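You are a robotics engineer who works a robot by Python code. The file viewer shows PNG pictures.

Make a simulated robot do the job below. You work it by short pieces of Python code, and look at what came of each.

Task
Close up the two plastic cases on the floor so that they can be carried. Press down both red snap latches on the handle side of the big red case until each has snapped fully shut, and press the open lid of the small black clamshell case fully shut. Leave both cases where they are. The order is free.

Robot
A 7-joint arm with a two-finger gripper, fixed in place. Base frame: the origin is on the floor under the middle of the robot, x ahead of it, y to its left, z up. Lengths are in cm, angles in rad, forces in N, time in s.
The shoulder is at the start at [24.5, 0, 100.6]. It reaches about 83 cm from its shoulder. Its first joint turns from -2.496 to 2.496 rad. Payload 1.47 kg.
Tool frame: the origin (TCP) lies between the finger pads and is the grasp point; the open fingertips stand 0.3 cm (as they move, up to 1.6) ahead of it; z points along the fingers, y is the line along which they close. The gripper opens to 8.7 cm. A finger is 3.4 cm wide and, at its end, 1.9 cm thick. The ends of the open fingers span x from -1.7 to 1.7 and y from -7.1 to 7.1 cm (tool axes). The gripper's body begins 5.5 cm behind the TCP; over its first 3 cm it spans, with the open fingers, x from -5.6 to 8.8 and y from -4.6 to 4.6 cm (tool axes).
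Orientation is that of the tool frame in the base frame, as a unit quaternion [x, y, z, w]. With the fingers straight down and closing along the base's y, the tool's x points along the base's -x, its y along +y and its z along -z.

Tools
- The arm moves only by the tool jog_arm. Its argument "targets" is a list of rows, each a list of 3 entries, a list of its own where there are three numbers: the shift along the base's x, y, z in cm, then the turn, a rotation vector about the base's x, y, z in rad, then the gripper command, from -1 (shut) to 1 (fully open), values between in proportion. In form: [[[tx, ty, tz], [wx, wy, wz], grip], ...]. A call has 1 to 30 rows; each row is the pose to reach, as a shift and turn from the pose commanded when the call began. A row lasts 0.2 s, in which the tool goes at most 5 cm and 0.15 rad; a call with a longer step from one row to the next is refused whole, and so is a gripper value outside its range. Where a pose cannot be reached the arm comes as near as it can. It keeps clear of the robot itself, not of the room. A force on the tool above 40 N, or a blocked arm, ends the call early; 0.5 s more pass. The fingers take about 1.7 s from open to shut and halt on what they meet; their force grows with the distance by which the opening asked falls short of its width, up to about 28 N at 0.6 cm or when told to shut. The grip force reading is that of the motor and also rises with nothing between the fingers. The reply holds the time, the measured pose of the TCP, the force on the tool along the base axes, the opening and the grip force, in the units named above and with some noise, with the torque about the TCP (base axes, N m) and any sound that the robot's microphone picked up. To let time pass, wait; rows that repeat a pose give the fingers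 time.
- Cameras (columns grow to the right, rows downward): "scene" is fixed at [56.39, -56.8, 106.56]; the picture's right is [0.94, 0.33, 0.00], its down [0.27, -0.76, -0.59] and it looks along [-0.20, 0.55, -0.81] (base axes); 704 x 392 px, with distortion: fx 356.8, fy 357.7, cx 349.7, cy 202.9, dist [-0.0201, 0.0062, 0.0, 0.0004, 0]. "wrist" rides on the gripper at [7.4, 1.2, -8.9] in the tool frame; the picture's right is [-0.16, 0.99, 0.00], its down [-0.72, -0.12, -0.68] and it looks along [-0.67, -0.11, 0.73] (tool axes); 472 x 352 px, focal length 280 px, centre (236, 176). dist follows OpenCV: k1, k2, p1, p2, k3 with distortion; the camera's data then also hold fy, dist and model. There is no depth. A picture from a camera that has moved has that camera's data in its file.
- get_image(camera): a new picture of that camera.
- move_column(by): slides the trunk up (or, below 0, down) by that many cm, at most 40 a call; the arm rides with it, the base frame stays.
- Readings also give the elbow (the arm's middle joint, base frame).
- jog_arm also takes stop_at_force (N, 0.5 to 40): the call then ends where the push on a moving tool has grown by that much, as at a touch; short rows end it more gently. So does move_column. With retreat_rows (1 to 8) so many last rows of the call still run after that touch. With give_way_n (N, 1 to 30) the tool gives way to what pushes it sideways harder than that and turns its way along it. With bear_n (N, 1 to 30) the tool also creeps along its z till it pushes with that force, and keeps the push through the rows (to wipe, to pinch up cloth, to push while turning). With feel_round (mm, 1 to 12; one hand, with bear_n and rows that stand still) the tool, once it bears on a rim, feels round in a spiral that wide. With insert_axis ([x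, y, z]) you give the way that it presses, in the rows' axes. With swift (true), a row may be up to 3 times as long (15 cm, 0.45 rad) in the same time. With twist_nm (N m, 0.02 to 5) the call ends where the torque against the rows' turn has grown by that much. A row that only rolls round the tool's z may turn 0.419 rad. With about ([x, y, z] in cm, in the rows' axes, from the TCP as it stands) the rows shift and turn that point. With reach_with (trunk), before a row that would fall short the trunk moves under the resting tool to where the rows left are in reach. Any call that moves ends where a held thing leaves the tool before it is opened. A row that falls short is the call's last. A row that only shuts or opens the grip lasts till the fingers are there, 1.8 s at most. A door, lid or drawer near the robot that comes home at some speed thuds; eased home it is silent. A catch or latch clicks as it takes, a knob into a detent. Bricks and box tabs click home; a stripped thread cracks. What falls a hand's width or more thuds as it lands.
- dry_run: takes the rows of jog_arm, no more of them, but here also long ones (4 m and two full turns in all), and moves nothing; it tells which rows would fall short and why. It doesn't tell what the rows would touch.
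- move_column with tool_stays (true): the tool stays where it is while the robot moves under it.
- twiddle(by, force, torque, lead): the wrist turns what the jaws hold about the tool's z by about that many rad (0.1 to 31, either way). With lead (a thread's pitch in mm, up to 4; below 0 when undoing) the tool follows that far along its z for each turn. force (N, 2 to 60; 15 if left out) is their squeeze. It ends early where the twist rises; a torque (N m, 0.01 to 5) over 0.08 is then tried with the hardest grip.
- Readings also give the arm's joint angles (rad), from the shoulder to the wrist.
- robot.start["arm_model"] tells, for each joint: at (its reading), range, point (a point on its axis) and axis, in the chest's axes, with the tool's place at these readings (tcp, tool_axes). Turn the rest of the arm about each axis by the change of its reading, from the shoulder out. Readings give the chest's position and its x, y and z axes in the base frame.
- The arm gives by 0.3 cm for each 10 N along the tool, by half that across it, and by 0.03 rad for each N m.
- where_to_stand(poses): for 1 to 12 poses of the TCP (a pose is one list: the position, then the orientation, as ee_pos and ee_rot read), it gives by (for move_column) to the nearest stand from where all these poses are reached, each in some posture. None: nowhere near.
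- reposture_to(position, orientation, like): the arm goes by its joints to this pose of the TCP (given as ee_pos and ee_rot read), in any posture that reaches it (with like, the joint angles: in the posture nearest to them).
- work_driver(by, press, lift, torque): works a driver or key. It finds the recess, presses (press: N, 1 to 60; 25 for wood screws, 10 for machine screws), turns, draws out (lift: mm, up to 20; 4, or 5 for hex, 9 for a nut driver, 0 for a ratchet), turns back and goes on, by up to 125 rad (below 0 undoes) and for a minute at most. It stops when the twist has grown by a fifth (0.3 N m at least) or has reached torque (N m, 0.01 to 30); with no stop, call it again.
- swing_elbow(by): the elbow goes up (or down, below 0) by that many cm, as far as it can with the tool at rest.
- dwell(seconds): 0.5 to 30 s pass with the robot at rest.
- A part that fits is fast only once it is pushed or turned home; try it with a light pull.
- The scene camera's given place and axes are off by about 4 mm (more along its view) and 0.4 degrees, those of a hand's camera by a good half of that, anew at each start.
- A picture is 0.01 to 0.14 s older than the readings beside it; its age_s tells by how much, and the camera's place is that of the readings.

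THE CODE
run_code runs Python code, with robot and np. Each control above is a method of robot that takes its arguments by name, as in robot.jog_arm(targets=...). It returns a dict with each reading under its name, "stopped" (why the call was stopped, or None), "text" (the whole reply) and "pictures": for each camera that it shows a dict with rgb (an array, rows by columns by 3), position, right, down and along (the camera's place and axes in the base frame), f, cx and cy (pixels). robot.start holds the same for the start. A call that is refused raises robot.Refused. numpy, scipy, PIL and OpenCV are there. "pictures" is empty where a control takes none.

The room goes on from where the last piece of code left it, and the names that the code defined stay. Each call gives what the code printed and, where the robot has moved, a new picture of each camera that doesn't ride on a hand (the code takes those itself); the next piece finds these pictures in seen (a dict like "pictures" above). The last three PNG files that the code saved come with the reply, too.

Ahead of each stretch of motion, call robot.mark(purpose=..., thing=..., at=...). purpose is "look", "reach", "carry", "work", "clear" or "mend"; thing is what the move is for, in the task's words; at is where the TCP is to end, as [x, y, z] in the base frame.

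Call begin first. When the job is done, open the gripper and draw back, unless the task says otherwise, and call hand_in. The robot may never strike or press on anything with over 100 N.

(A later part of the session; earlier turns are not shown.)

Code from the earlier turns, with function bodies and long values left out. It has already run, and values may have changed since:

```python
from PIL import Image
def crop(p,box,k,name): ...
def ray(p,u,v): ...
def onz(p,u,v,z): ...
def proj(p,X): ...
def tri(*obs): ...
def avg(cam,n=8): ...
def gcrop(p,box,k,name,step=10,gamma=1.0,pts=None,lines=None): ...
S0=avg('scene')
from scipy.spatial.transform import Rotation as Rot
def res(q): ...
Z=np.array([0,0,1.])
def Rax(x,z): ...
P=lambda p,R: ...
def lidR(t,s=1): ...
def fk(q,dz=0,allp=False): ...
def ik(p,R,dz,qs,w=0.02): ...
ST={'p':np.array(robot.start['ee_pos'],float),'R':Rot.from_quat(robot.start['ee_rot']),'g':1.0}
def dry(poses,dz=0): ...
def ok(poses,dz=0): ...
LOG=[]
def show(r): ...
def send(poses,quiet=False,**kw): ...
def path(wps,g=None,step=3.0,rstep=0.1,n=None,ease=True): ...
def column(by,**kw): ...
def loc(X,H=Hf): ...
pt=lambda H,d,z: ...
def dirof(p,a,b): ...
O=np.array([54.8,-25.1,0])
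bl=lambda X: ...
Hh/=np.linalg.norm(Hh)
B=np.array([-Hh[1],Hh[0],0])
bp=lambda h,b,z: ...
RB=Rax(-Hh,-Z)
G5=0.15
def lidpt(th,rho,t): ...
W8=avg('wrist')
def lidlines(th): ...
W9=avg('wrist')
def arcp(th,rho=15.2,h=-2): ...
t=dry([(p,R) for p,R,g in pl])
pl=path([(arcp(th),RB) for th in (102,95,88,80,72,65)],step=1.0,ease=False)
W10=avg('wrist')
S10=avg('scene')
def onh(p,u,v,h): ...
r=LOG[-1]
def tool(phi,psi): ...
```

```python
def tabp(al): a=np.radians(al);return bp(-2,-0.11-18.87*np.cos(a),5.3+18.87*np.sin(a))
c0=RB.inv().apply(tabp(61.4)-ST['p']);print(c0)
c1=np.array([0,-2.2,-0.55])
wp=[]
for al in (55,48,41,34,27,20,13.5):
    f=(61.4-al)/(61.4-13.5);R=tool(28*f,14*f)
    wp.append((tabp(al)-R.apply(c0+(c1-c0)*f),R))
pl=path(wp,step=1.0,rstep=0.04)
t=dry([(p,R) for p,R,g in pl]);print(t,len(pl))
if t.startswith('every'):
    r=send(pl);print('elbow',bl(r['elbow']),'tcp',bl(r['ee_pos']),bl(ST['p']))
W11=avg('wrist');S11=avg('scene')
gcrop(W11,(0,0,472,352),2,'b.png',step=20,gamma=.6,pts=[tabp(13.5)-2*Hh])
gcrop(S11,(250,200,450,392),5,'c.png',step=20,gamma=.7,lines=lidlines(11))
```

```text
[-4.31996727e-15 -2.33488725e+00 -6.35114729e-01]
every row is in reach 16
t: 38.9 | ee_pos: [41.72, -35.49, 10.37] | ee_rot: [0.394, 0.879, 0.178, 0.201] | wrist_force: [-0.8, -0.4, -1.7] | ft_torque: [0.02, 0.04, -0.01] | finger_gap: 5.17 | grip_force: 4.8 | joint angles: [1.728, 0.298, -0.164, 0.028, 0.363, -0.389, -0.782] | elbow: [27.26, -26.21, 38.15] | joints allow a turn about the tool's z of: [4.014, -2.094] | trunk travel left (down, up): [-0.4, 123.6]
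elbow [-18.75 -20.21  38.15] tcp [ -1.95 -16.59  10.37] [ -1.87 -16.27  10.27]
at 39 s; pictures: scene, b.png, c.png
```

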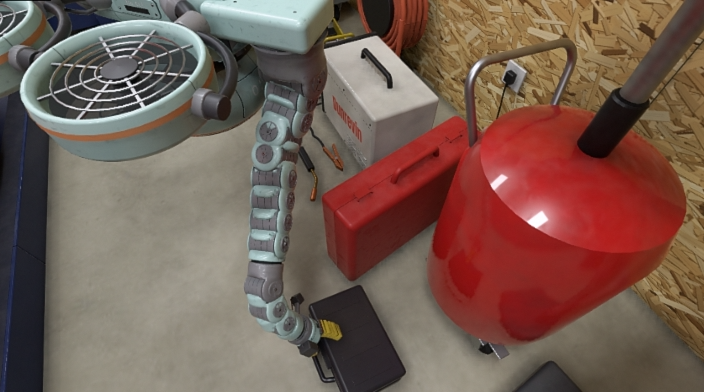

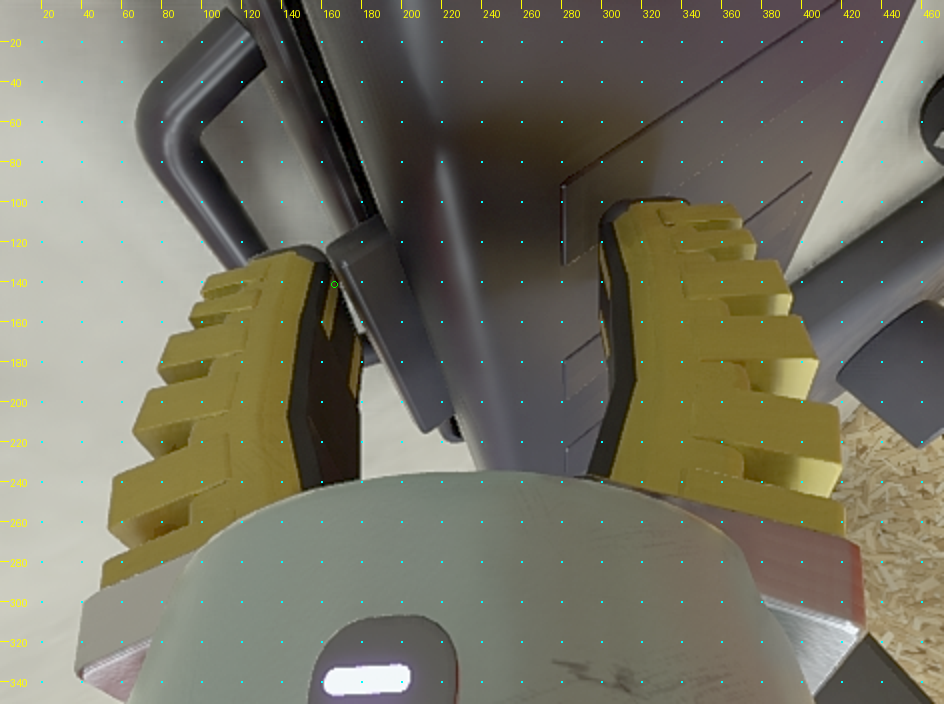

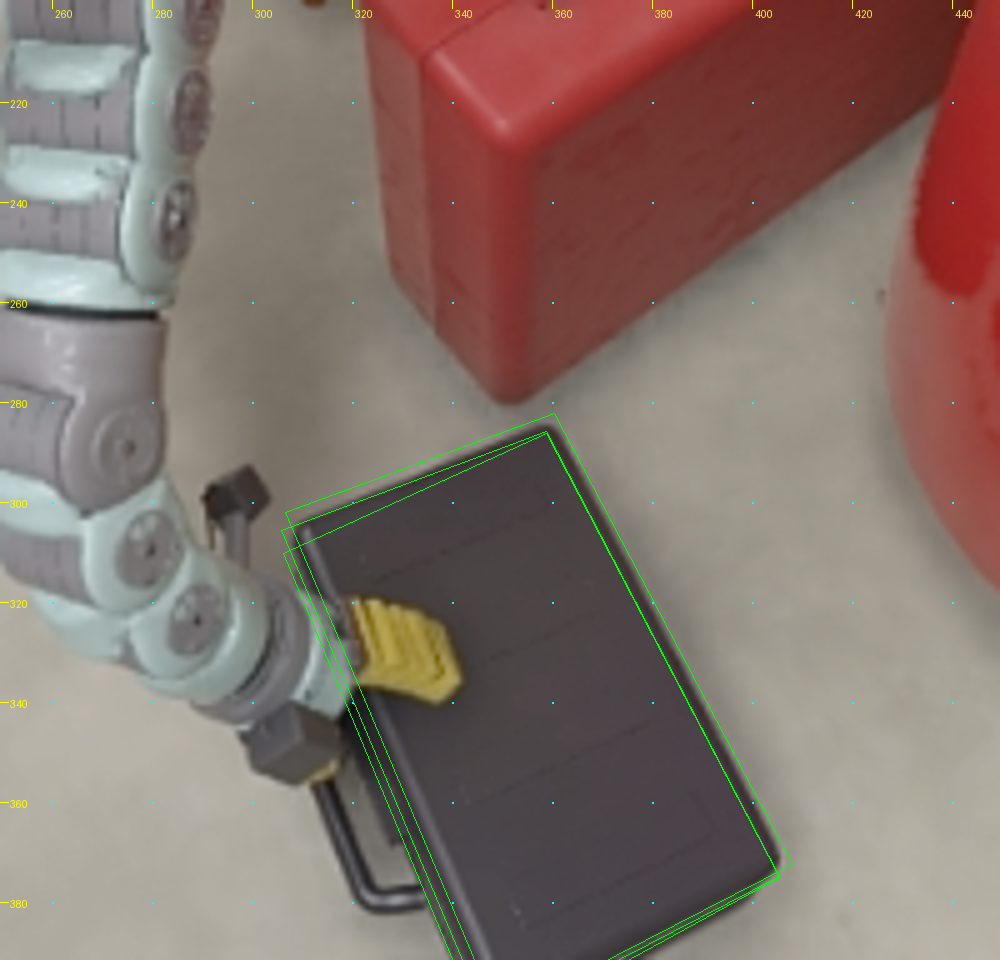

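```python
RP=tool(0,4)
pl=path([(bp(-1.9,-17.3,9.6),tool(28,14)),(bp(-1.8,-17.3,11.3),tool(16,10)),(bp(-1.3,-14.8,11.0),RP)],step=0.5,rstep=0.07,ease=False)
k=next(i for i,(p,R,g) in enumerate(pl) if p[2]>11.0)
pl=[(p,R,G5 if i<k else -1) for i,(p,R,g) in enumerate(pl)]
t=dry([(p,R) for p,R,g in pl]+[(bp(-1.3,-14.8,7.0),RP)]);print(t,len(pl),k)
robot.mark(purpose='work',thing='open lid of the small black clamshell case',at=list(map(float,bp(-1.3,-14.8,8.4))))
if t.startswith('every'):
    r=send(pl);print('elbow',bl(r['elbow']),'tcp',bl(r['ee_pos']),bl(ST['p']))
W12=avg('wrist');S12=avg('scene')
gcrop(W12,(0,0,472,352),2,'b.png',step=20,gamma=.6)
gcrop(S12,(250,200,450,392),5,'c.png',step=20,gamma=.7,lines=lidlines(0))
```

```text
every row is in reach 13 5
t: 41.9 | ee_pos: [43.31, -34.67, 11.13] | ee_rot: [0.381, 0.924, -0.011, 0.032] | wrist_force: [-0.5, -0.4, -1.5] | ft_torque: [-0.02, 0.0, 0.0] | finger_gap: 0.0 | grip_force: 18.7 | joint angles: [0.983, 0.487, 0.073, -0.246, 0.108, -0.138, -0.443] | elbow: [39.59, -27.67, 46.71] | joints allow a turn about the tool's z of: [3.665, -2.967] | trunk travel left (down, up): [-0.4, 123.6] | heard: thud
elbow [ -8.97 -12.55  46.71] tcp [ -1.4  -14.89  11.13] [ -1.3 -14.8  11. ]
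at 42 s; pictures: scene, b.png, c.png
```

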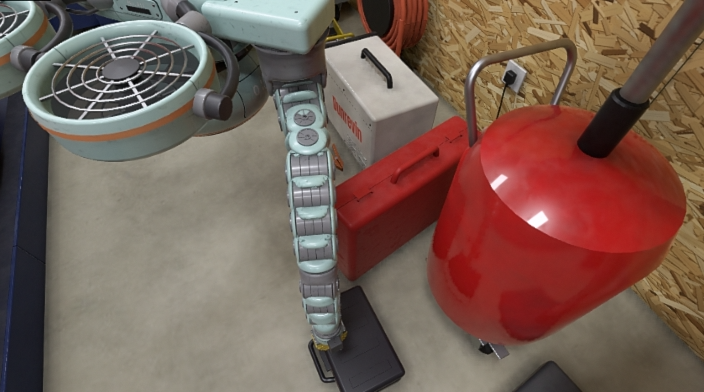

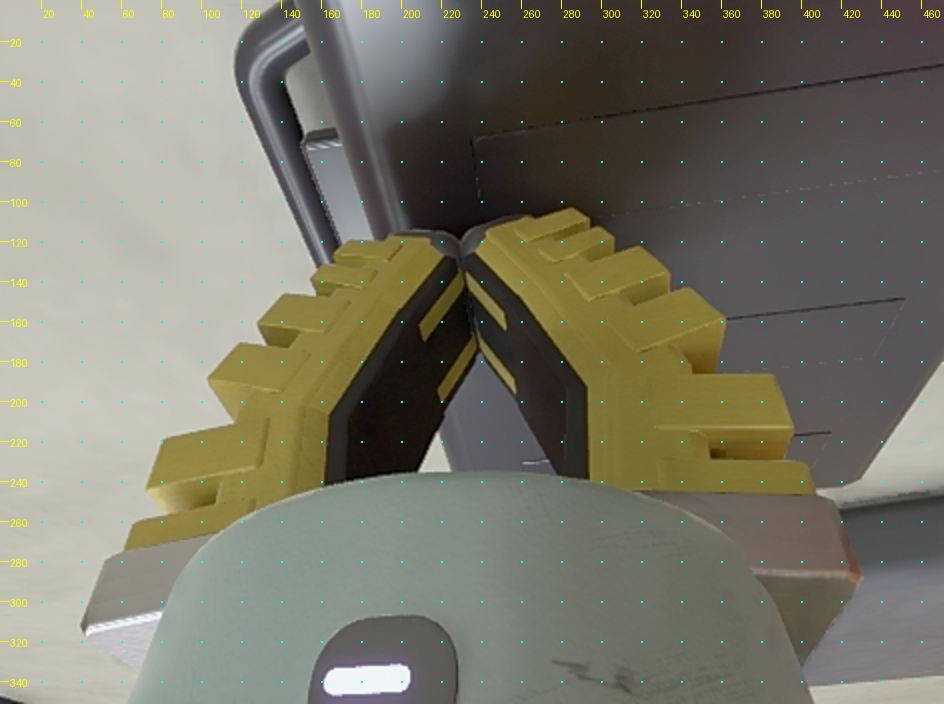

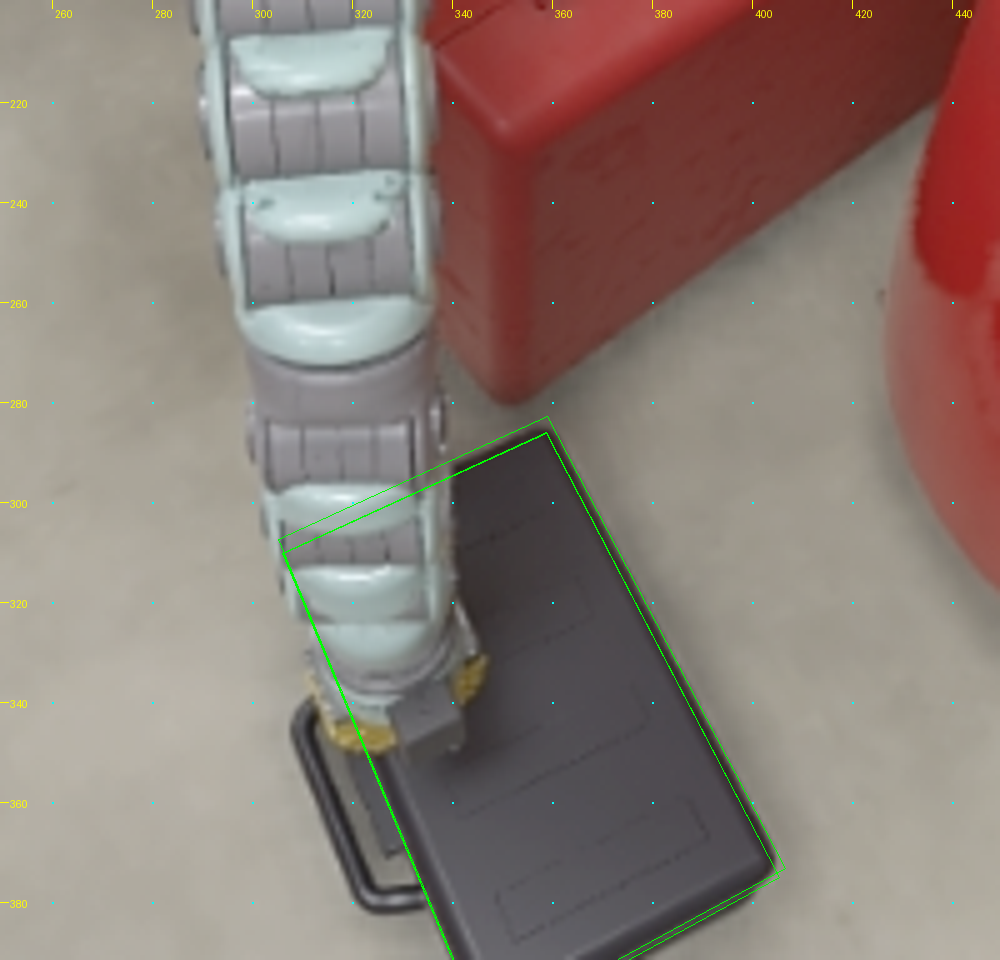

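```python
print('tab',[bl(onh(W12,*uv,-4.0)) for uv in ((151.5,65),(150,72),(168,63))])
pl=path([(bp(-1.3,-14.6,9.8),RP)],n=2,ease=False)
pl+= [(bp(-1.3,-14.6,z),RP,-1) for z in np.arange(9.5,6.9,-0.25)]
r=send(pl,stop_at_force=22);print('elbow',bl(r['elbow']),'tcp',bl(r['ee_pos']),bl(ST['p']))
W13=avg('wrist');S13=avg('scene')
gcrop(W13,(0,0,472,352),2,'b.png',step=20,gamma=.6)
gcrop(S13,(250,200,450,392),5,'c.png',step=20,gamma=.7,lines=lidlines(0))
```

```text
tab [array([ -4.  , -18.32,   6.79]), array([ -4.  , -18.25,   7.5 ]), array([ -4.  , -17.52,   6.87])]
STOPPED stopped in row 7: the force on the tool changed by as much as was asked; the commanded pose now lies on the row's line, as far along as the tool got
t: 43.9 | ee_pos: [43.46, -34.47, 9.58] | ee_rot: [0.382, 0.924, -0.012, 0.031] | wrist_force: [-1.1, 0.1, 4.8] | ft_torque: [0.03, 0.07, 0.01] | finger_gap: 0.0 | grip_force: 22.1 | joint angles: [0.969, 0.461, 0.073, -0.215, 0.112, -0.154, -0.428] | elbow: [39.58, -27.42, 44.91] | joints allow a turn about the tool's z of: [3.665, -2.967] | trunk travel left (down, up): [-0.4, 123.6] | stopped in row 7: the force on the tool changed by as much as was asked; the commanded pose now lies on the row's line, as far along as the tool got
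elbow [ -9.16 -12.38  44.91] tcp [ -1.43 -14.64   9.58] [ -1.43 -14.64   9.58]
at 44 s; pictures: scene, b.png, c.png
```

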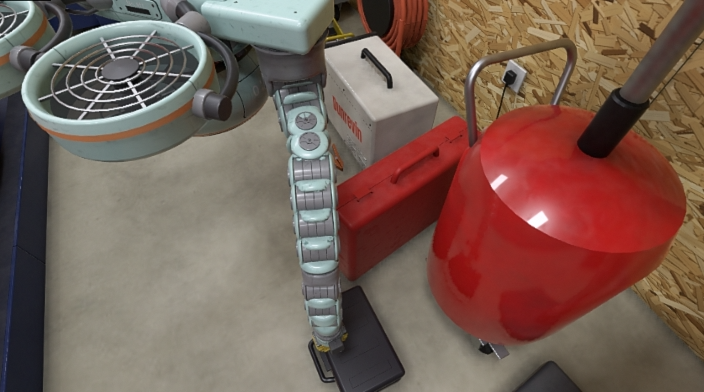

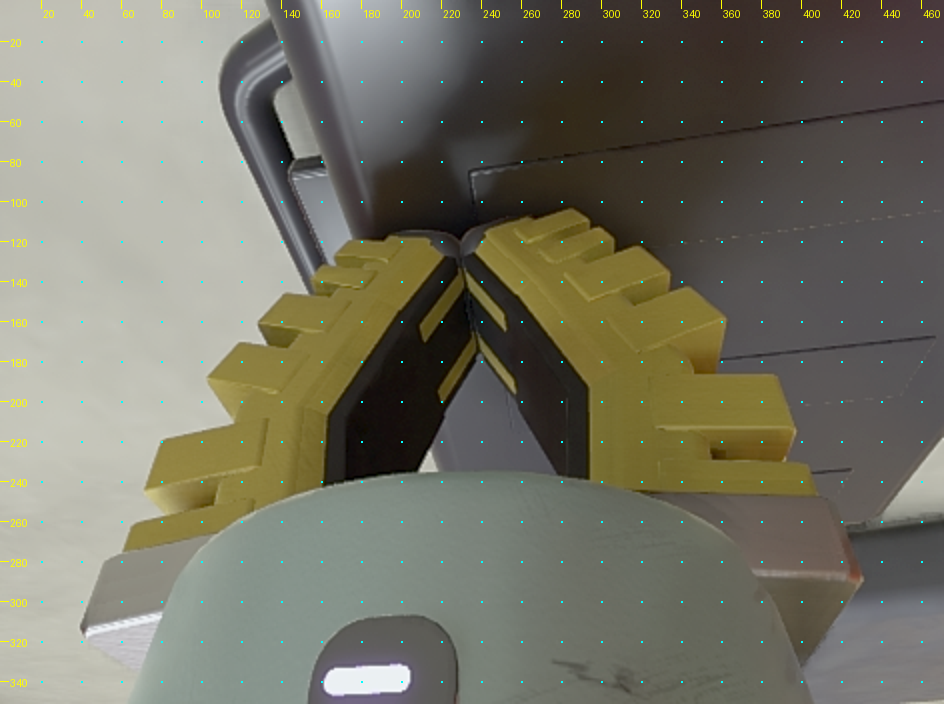

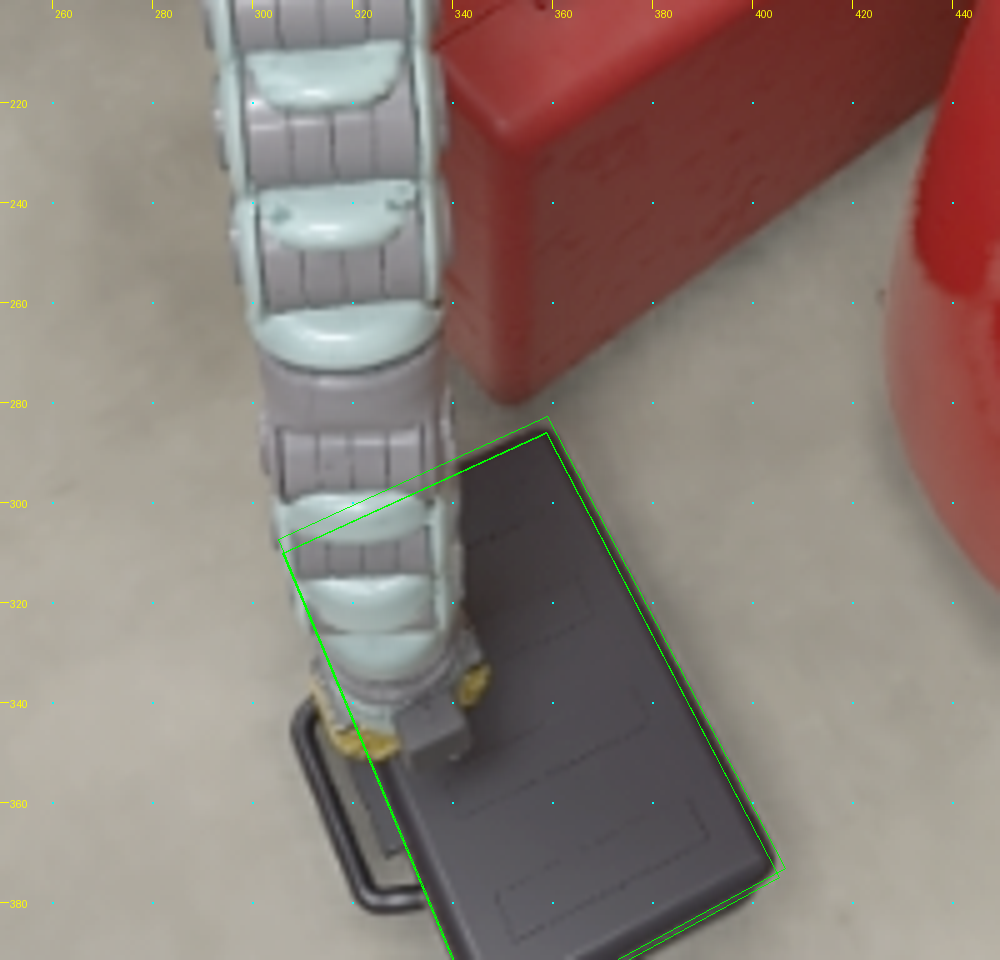

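```python
print('tab',[bl(onh(W13,*uv,-4.0)) for uv in ((146,79),(143.5,87),(161,77))])
p0=ST['p'].copy();R0=ST['R']
pl=[(p0-Z*d,R0,-1) for d in np.arange(0.2,1.65,0.15)]
r=send(pl,stop_at_force=30);print('elbow',bl(r['elbow']),'tcp',bl(r['ee_pos']),bl(ST['p']))
W14=avg('wrist');S14=avg('scene')
gcrop(W14,(0,0,472,352),2,'b.png',step=20,gamma=.6)
gcrop(S14,(250,200,450,392),5,'c.png',step=20,gamma=.7,lines=lidlines(0))
```

```text
tab [array([ -4.  , -18.3 ,   6.25]), array([ -4.  , -18.26,   6.96]), array([ -4.  , -17.6 ,   6.29])]
STOPPED stopped in row 9: the force on the tool changed by as much as was asked; the commanded pose now lies on the row's line, as far along as the tool got
t: 46.2 | ee_pos: [43.61, -34.7, 9.58] | ee_rot: [0.382, 0.924, -0.01, 0.026] | wrist_force: [-0.2, 1.6, 5.8] | ft_torque: [0.0, 0.05, -0.04] | finger_gap: 0.0 | grip_force: 22.4 | joint angles: [0.962, 0.456, 0.079, -0.208, 0.108, -0.164, -0.424] | elbow: [39.38, -26.88, 44.84] | joints allow a turn about the tool's z of: [3.491, -2.967] | trunk travel left (down, up): [-0.4, 123.6] | stopped in row 9: the force on the tool changed by as much as was asked; the commanded pose now lies on the row's line, as far along as the tool got
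elbow [ -9.68 -12.13  44.84] tcp [ -1.17 -14.7    9.58] [ -1.17 -14.7    9.58]
at 46 s; pictures: scene, b.png, c.png
```

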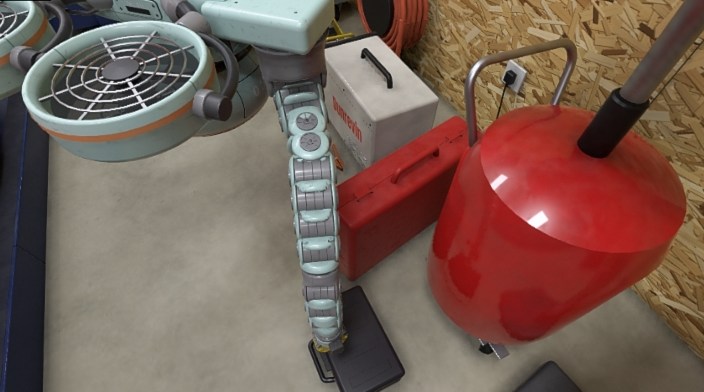

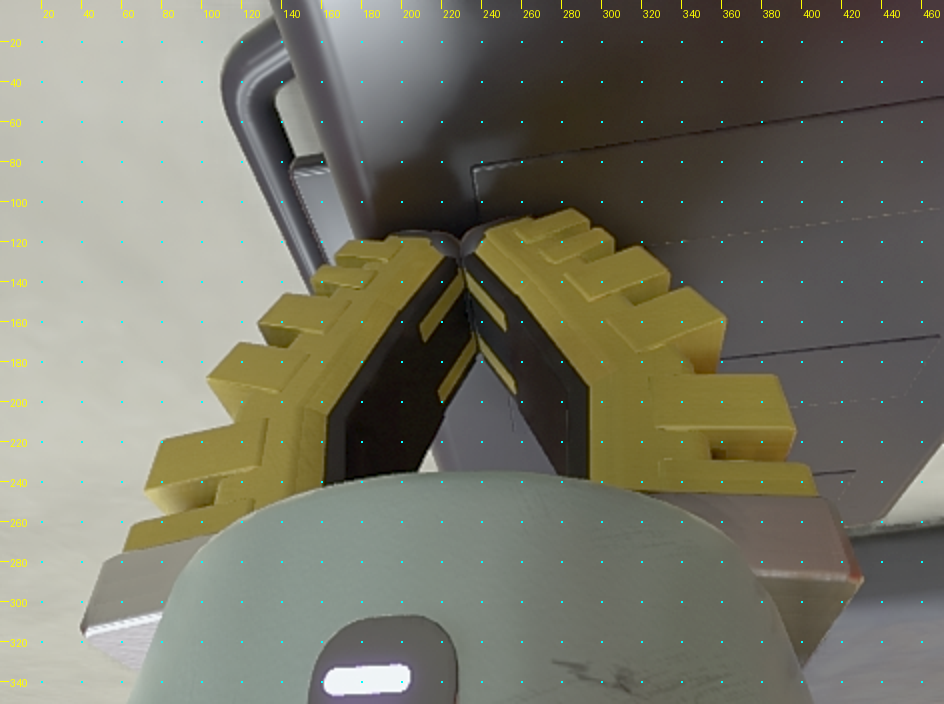

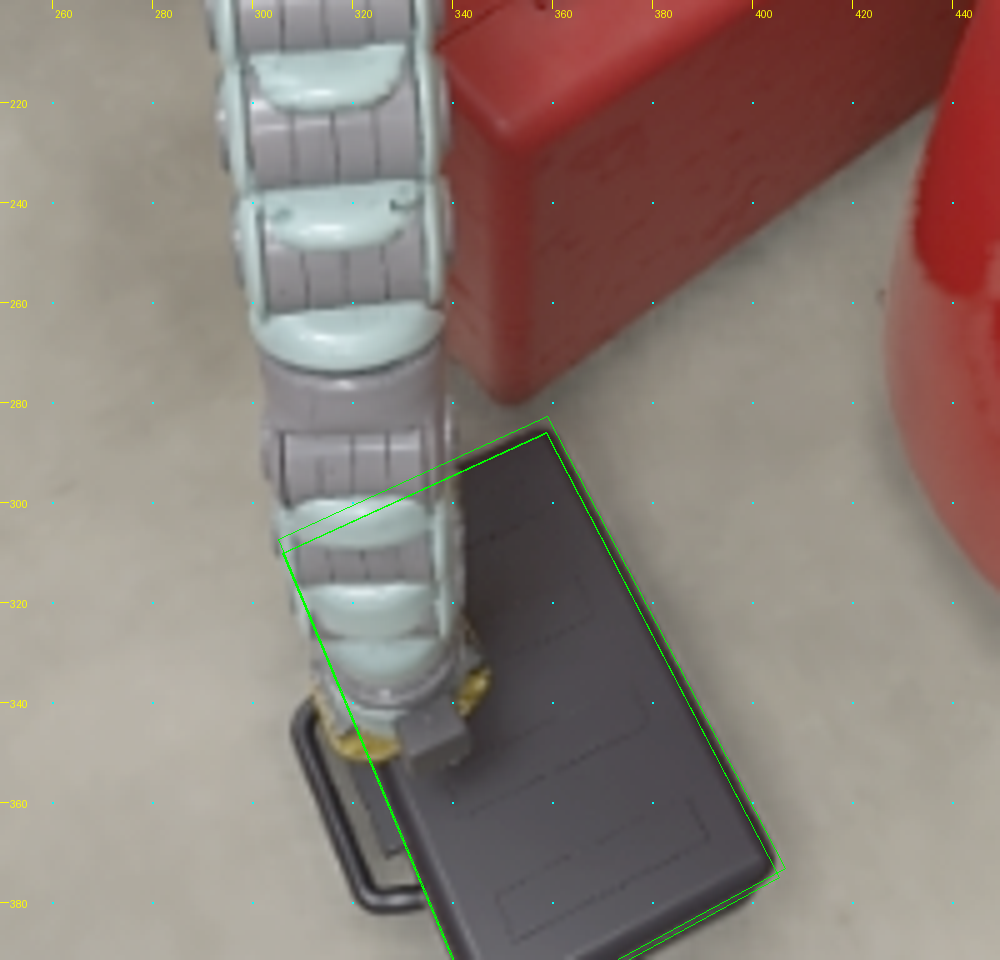

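```python
def darkline(p,a,b,w=4):
    g=p['rgb'].astype(float).mean(2);P_=[]
    for u in range(int(a[0]),int(b[0])):
        v0=int(round(a[1]+(b[1]-a[1])*(u-a[0])/(b[0]-a[0])));lo=max(0,v0-w);c=g[lo:v0+w+1,u];P_.append((u,lo+np.argmin(c)))
    P_=np.array(P_,float);m=np.ones(len(P_),bool)
    for i in range(3):
        k=np.polyfit(P_[m,0],P_[m,1],1);m=abs(np.polyval(k,P_[:,0])-P_[:,1])<1.2
    return (a[0],np.polyval(k,a[0])),(b[0],np.polyval(k,b[0])),m.mean()
def slope(p,a,b):
    n=np.cross(ray(p,*a)[1],ray(p,*b)[1]);d=np.cross(n,Hh);d*=-np.sign(d@B);return round(float(np.degrees(np.arctan2(d[2],-d@B))),2),n/np.linalg.norm(n)
for nm,p,Ls in (('W11',W11,[((285,89),(410,4))]),('W12',W12,[((245,66),(470,31)),((365,158),(448,148))]),('W13',W13,[((240,84),(470,49)),((364,178),(464,167.5))]),('W14',W14,[((240,82),(470,47.5)),((364,178),(464,167))])):
    ns=[]
    for a,b in Ls:
        a2,b2,q=darkline(p,a,b);s,n=slope(p,a2,b2);ns.append(n);print(nm,s,round(q,2))
    if len(ns)==2:
        d=np.cross(*ns);d/=np.linalg.norm(d);d*=-np.sign(d@B);print('  dir',np.degrees([d@Hh,d[2]]).round(2))
print('base far rim in W8',slope(W8,(142,98),(206,88))[0])
gcrop(W14,(90,0,220,140),7,'a.png',gamma=.5)
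gcrop(W11,(50,0,280,235),4,'b.png',gamma=.5,step=20)
```

```text
W11 6.2 0.98
W12 -1.41 0.97
W12 -0.46 1.0
  dir [-0.83  0.34]
W13 -1.11 1.0
W13 -0.48 1.0
  dir [-0.62  0.05]
W14 -1.21 0.99
W14 -0.56 1.0
  dir [-0.6  -0.04]
base far rim in W8 -0.16
at 46 s; pictures: a.png, b.png
```

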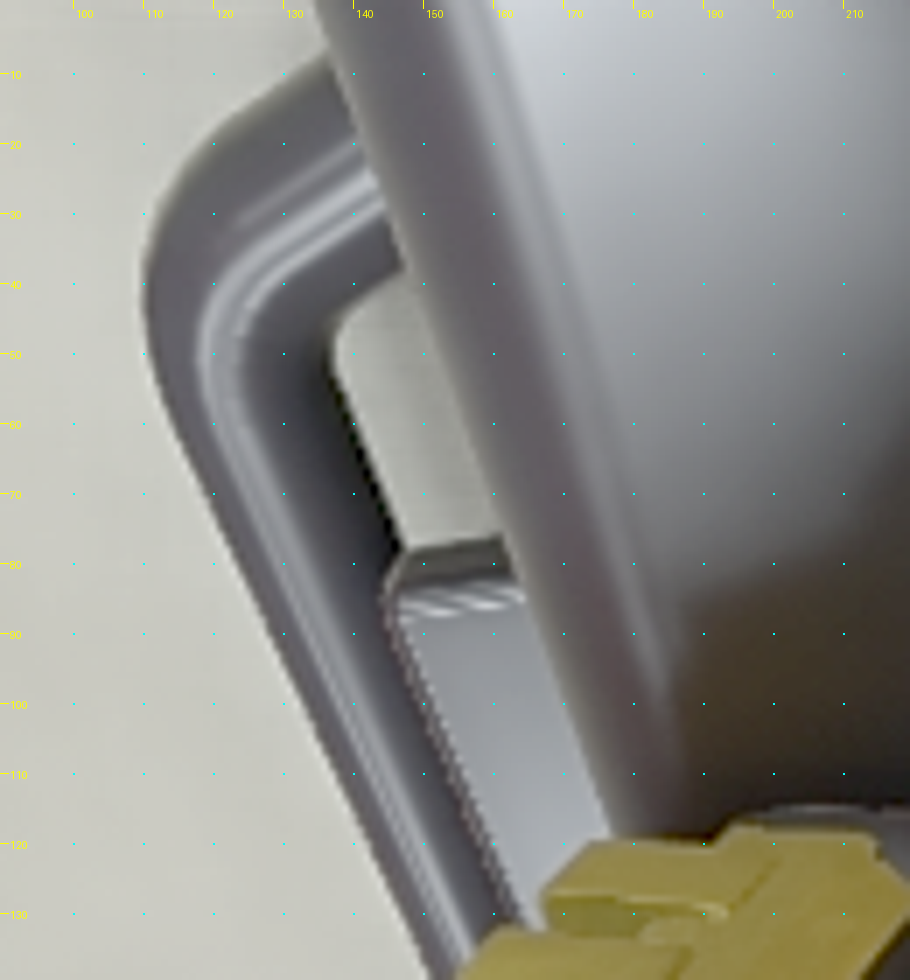

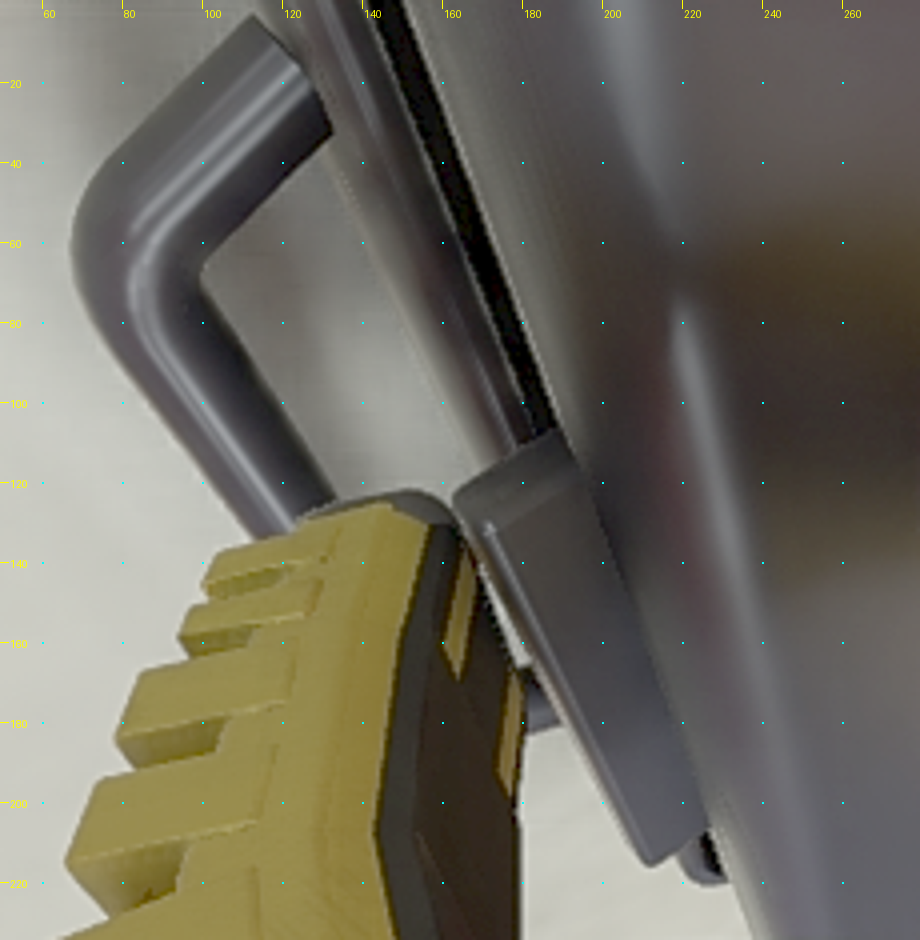

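```python
end=bp(-7,-27,22);RE=tool(12,4)
pl=path([(bp(-1.5,-15.5,12.5),ST['R']),(end,RE)],step=2.6,g=1)
pl=[(p,R,-1 if p[2]<11.5 else 1) for p,R,g in pl]
t=dry([(p,R) for p,R,g in pl]);print(t,len(pl))
if t.startswith('every'):
    robot.mark(purpose='clear',thing='lid of the small black clamshell case',at=list(map(float,end)))
    r=send(pl);print('elbow',bl(r['elbow']))
W15=avg('wrist');S15=avg('scene')
gcrop(W15,(0,0,472,352),3,'a.png',step=40,gamma=.55)
gcrop(S15,(280,100,490,392),4,'b.png',step=40,gamma=.7)
Image.fromarray(np.clip(abs(S15['rgb'].astype(int)-S0['rgb'])*4,0,255).astype(np.uint8)).resize((1408,784)).save('c.png')
```

```text
every row is in reach 9
t: 48.3 | ee_pos: [30.53, -39.27, 22.09] | ee_rot: [0.381, 0.918, 0.086, 0.073] | wrist_force: [-0.2, 0.4, 0.9] | ft_torque: [-0.01, -0.02, 0.01] | finger_gap: 8.74 | grip_force: 0.1 | joint angles: [0.827, 0.571, 0.529, -0.188, 0.044, -0.349, -1.107] | elbow: [28.29, -30.41, 54.21] | joints allow a turn about the tool's z of: [4.014, -1.92] | trunk travel left (down, up): [-0.4, 123.6]
elbow [-15.05 -22.46  54.21]
at 48 s; pictures: scene, a.png, b.png, c.png
```

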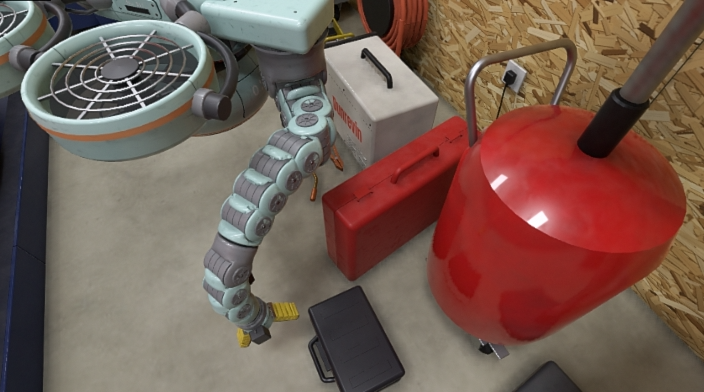

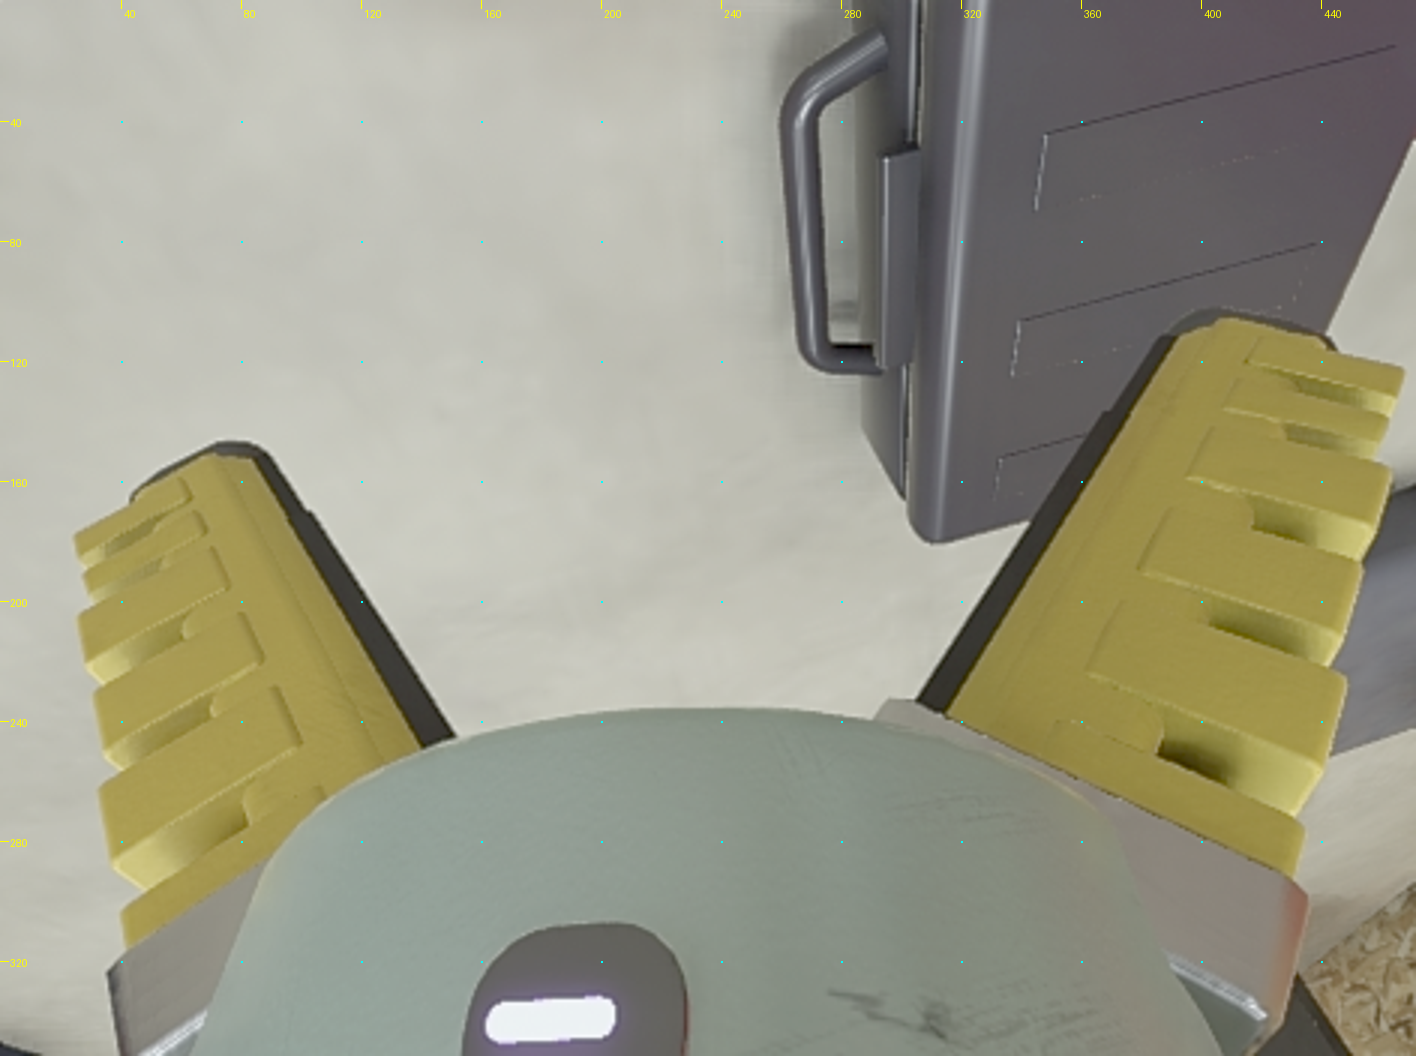

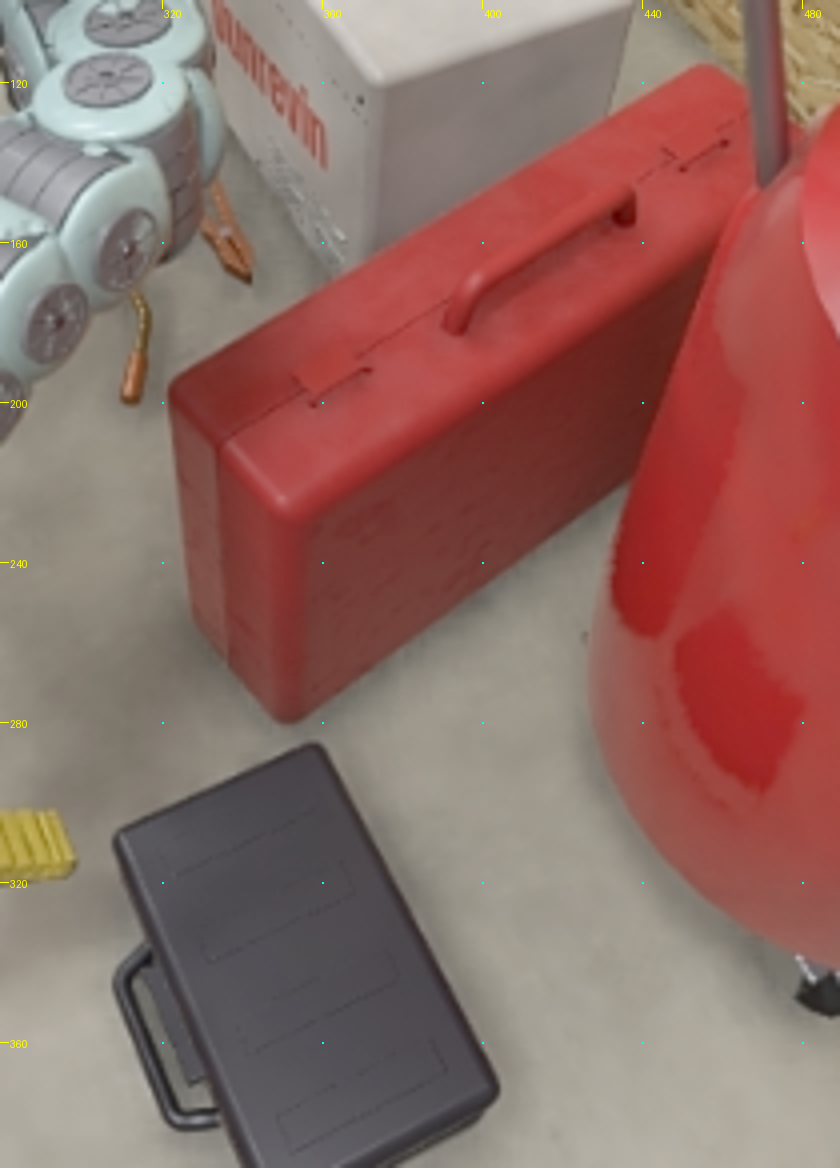

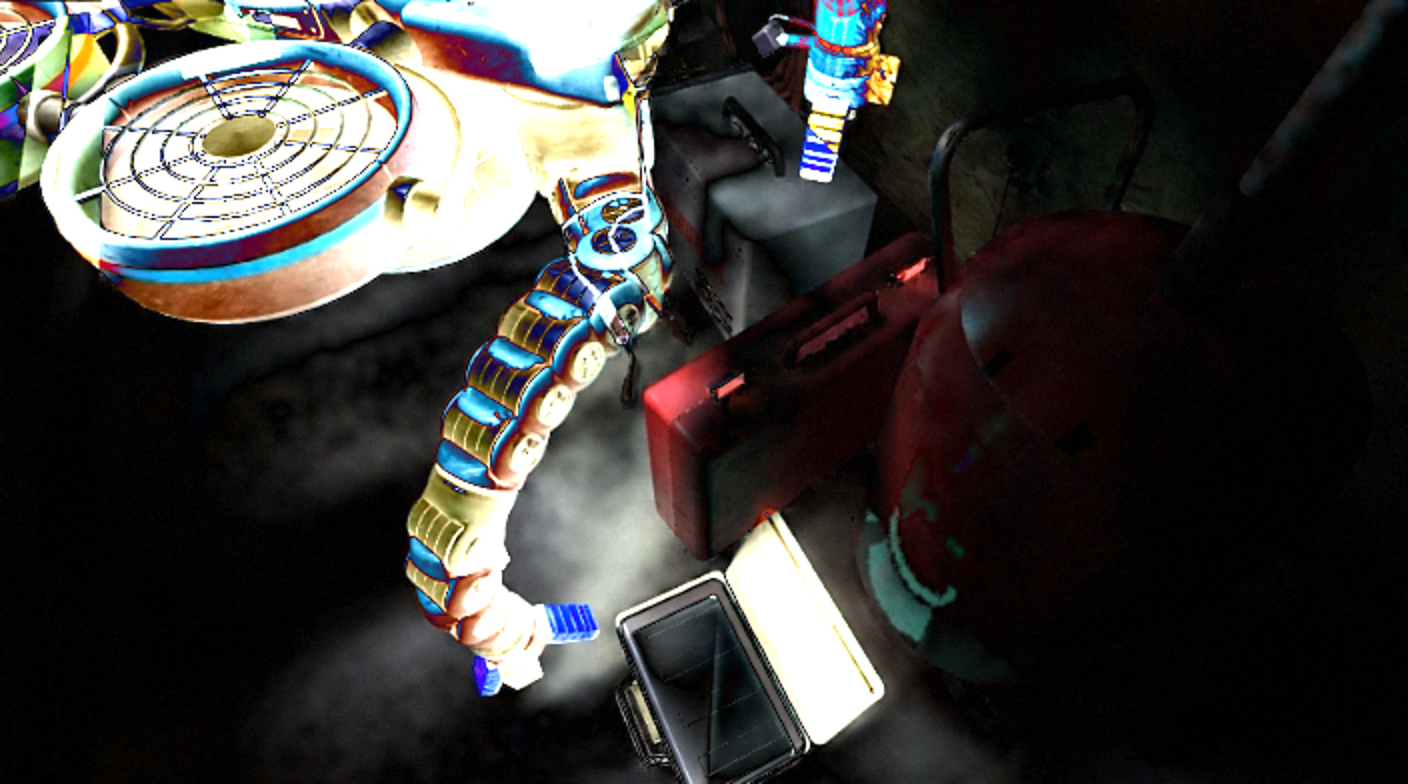

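```python
ns=[]
for a,b in (((352,43),(462,15.5)),((343,105),(436,81))):
    a2,b2,q=darkline(W15,a,b,3);s,n=slope(W15,a2,b2);ns.append(n);print(s,q)
d=np.cross(*ns);d/=np.linalg.norm(d);d*=-np.sign(d@B);print('dir',np.degrees([d@Hh,d[2]]).round(2))
gcrop(W15,(250,0,360,190),6,'a.png',step=40,gamma=.5)
gcrop(S15,(350,340,420,392),14,'b.png',step=40,gamma=.5)
```

```text
-1.13 1.0
-0.72 1.0
dir [-0.56  0.01]
at 48 s; pictures: a.png, b.png
```

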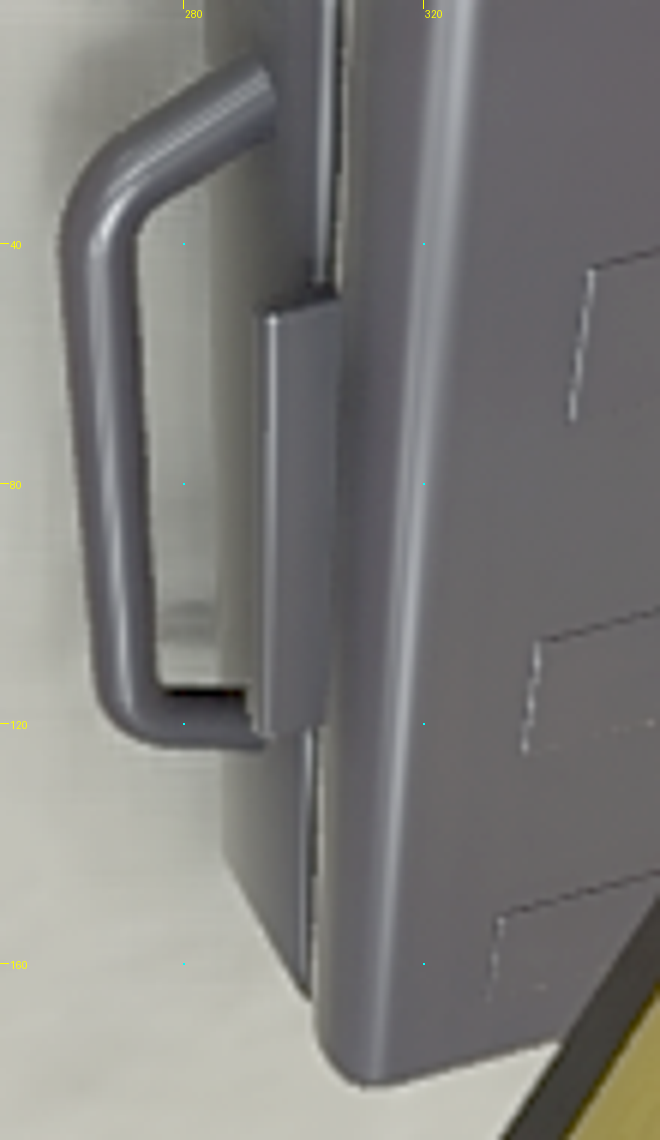

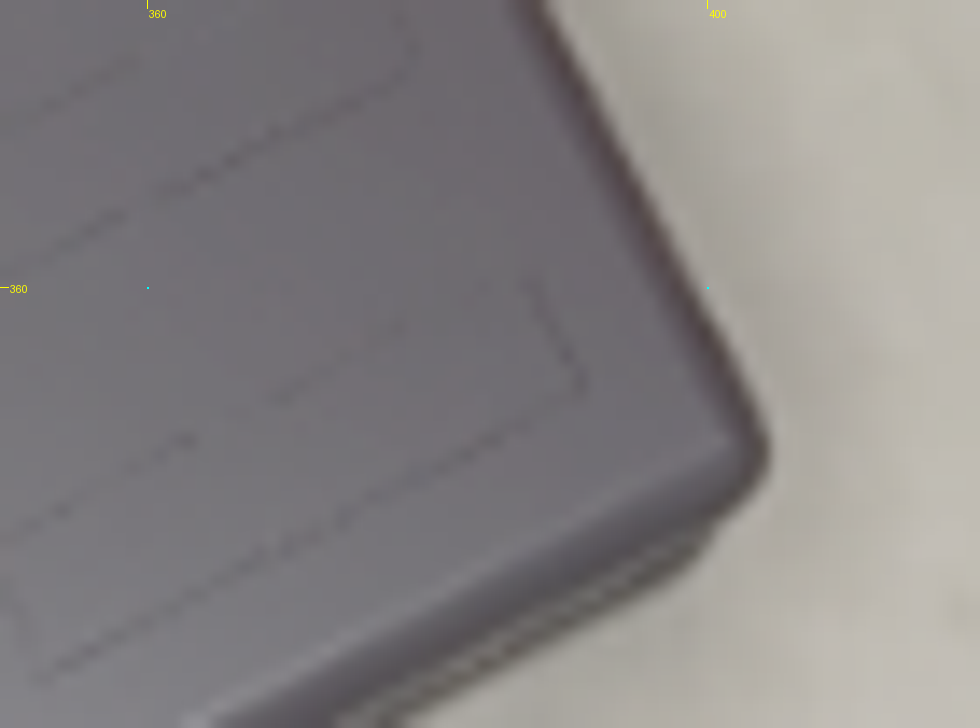

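Request:
hand_in()

```text
Handed in.
```

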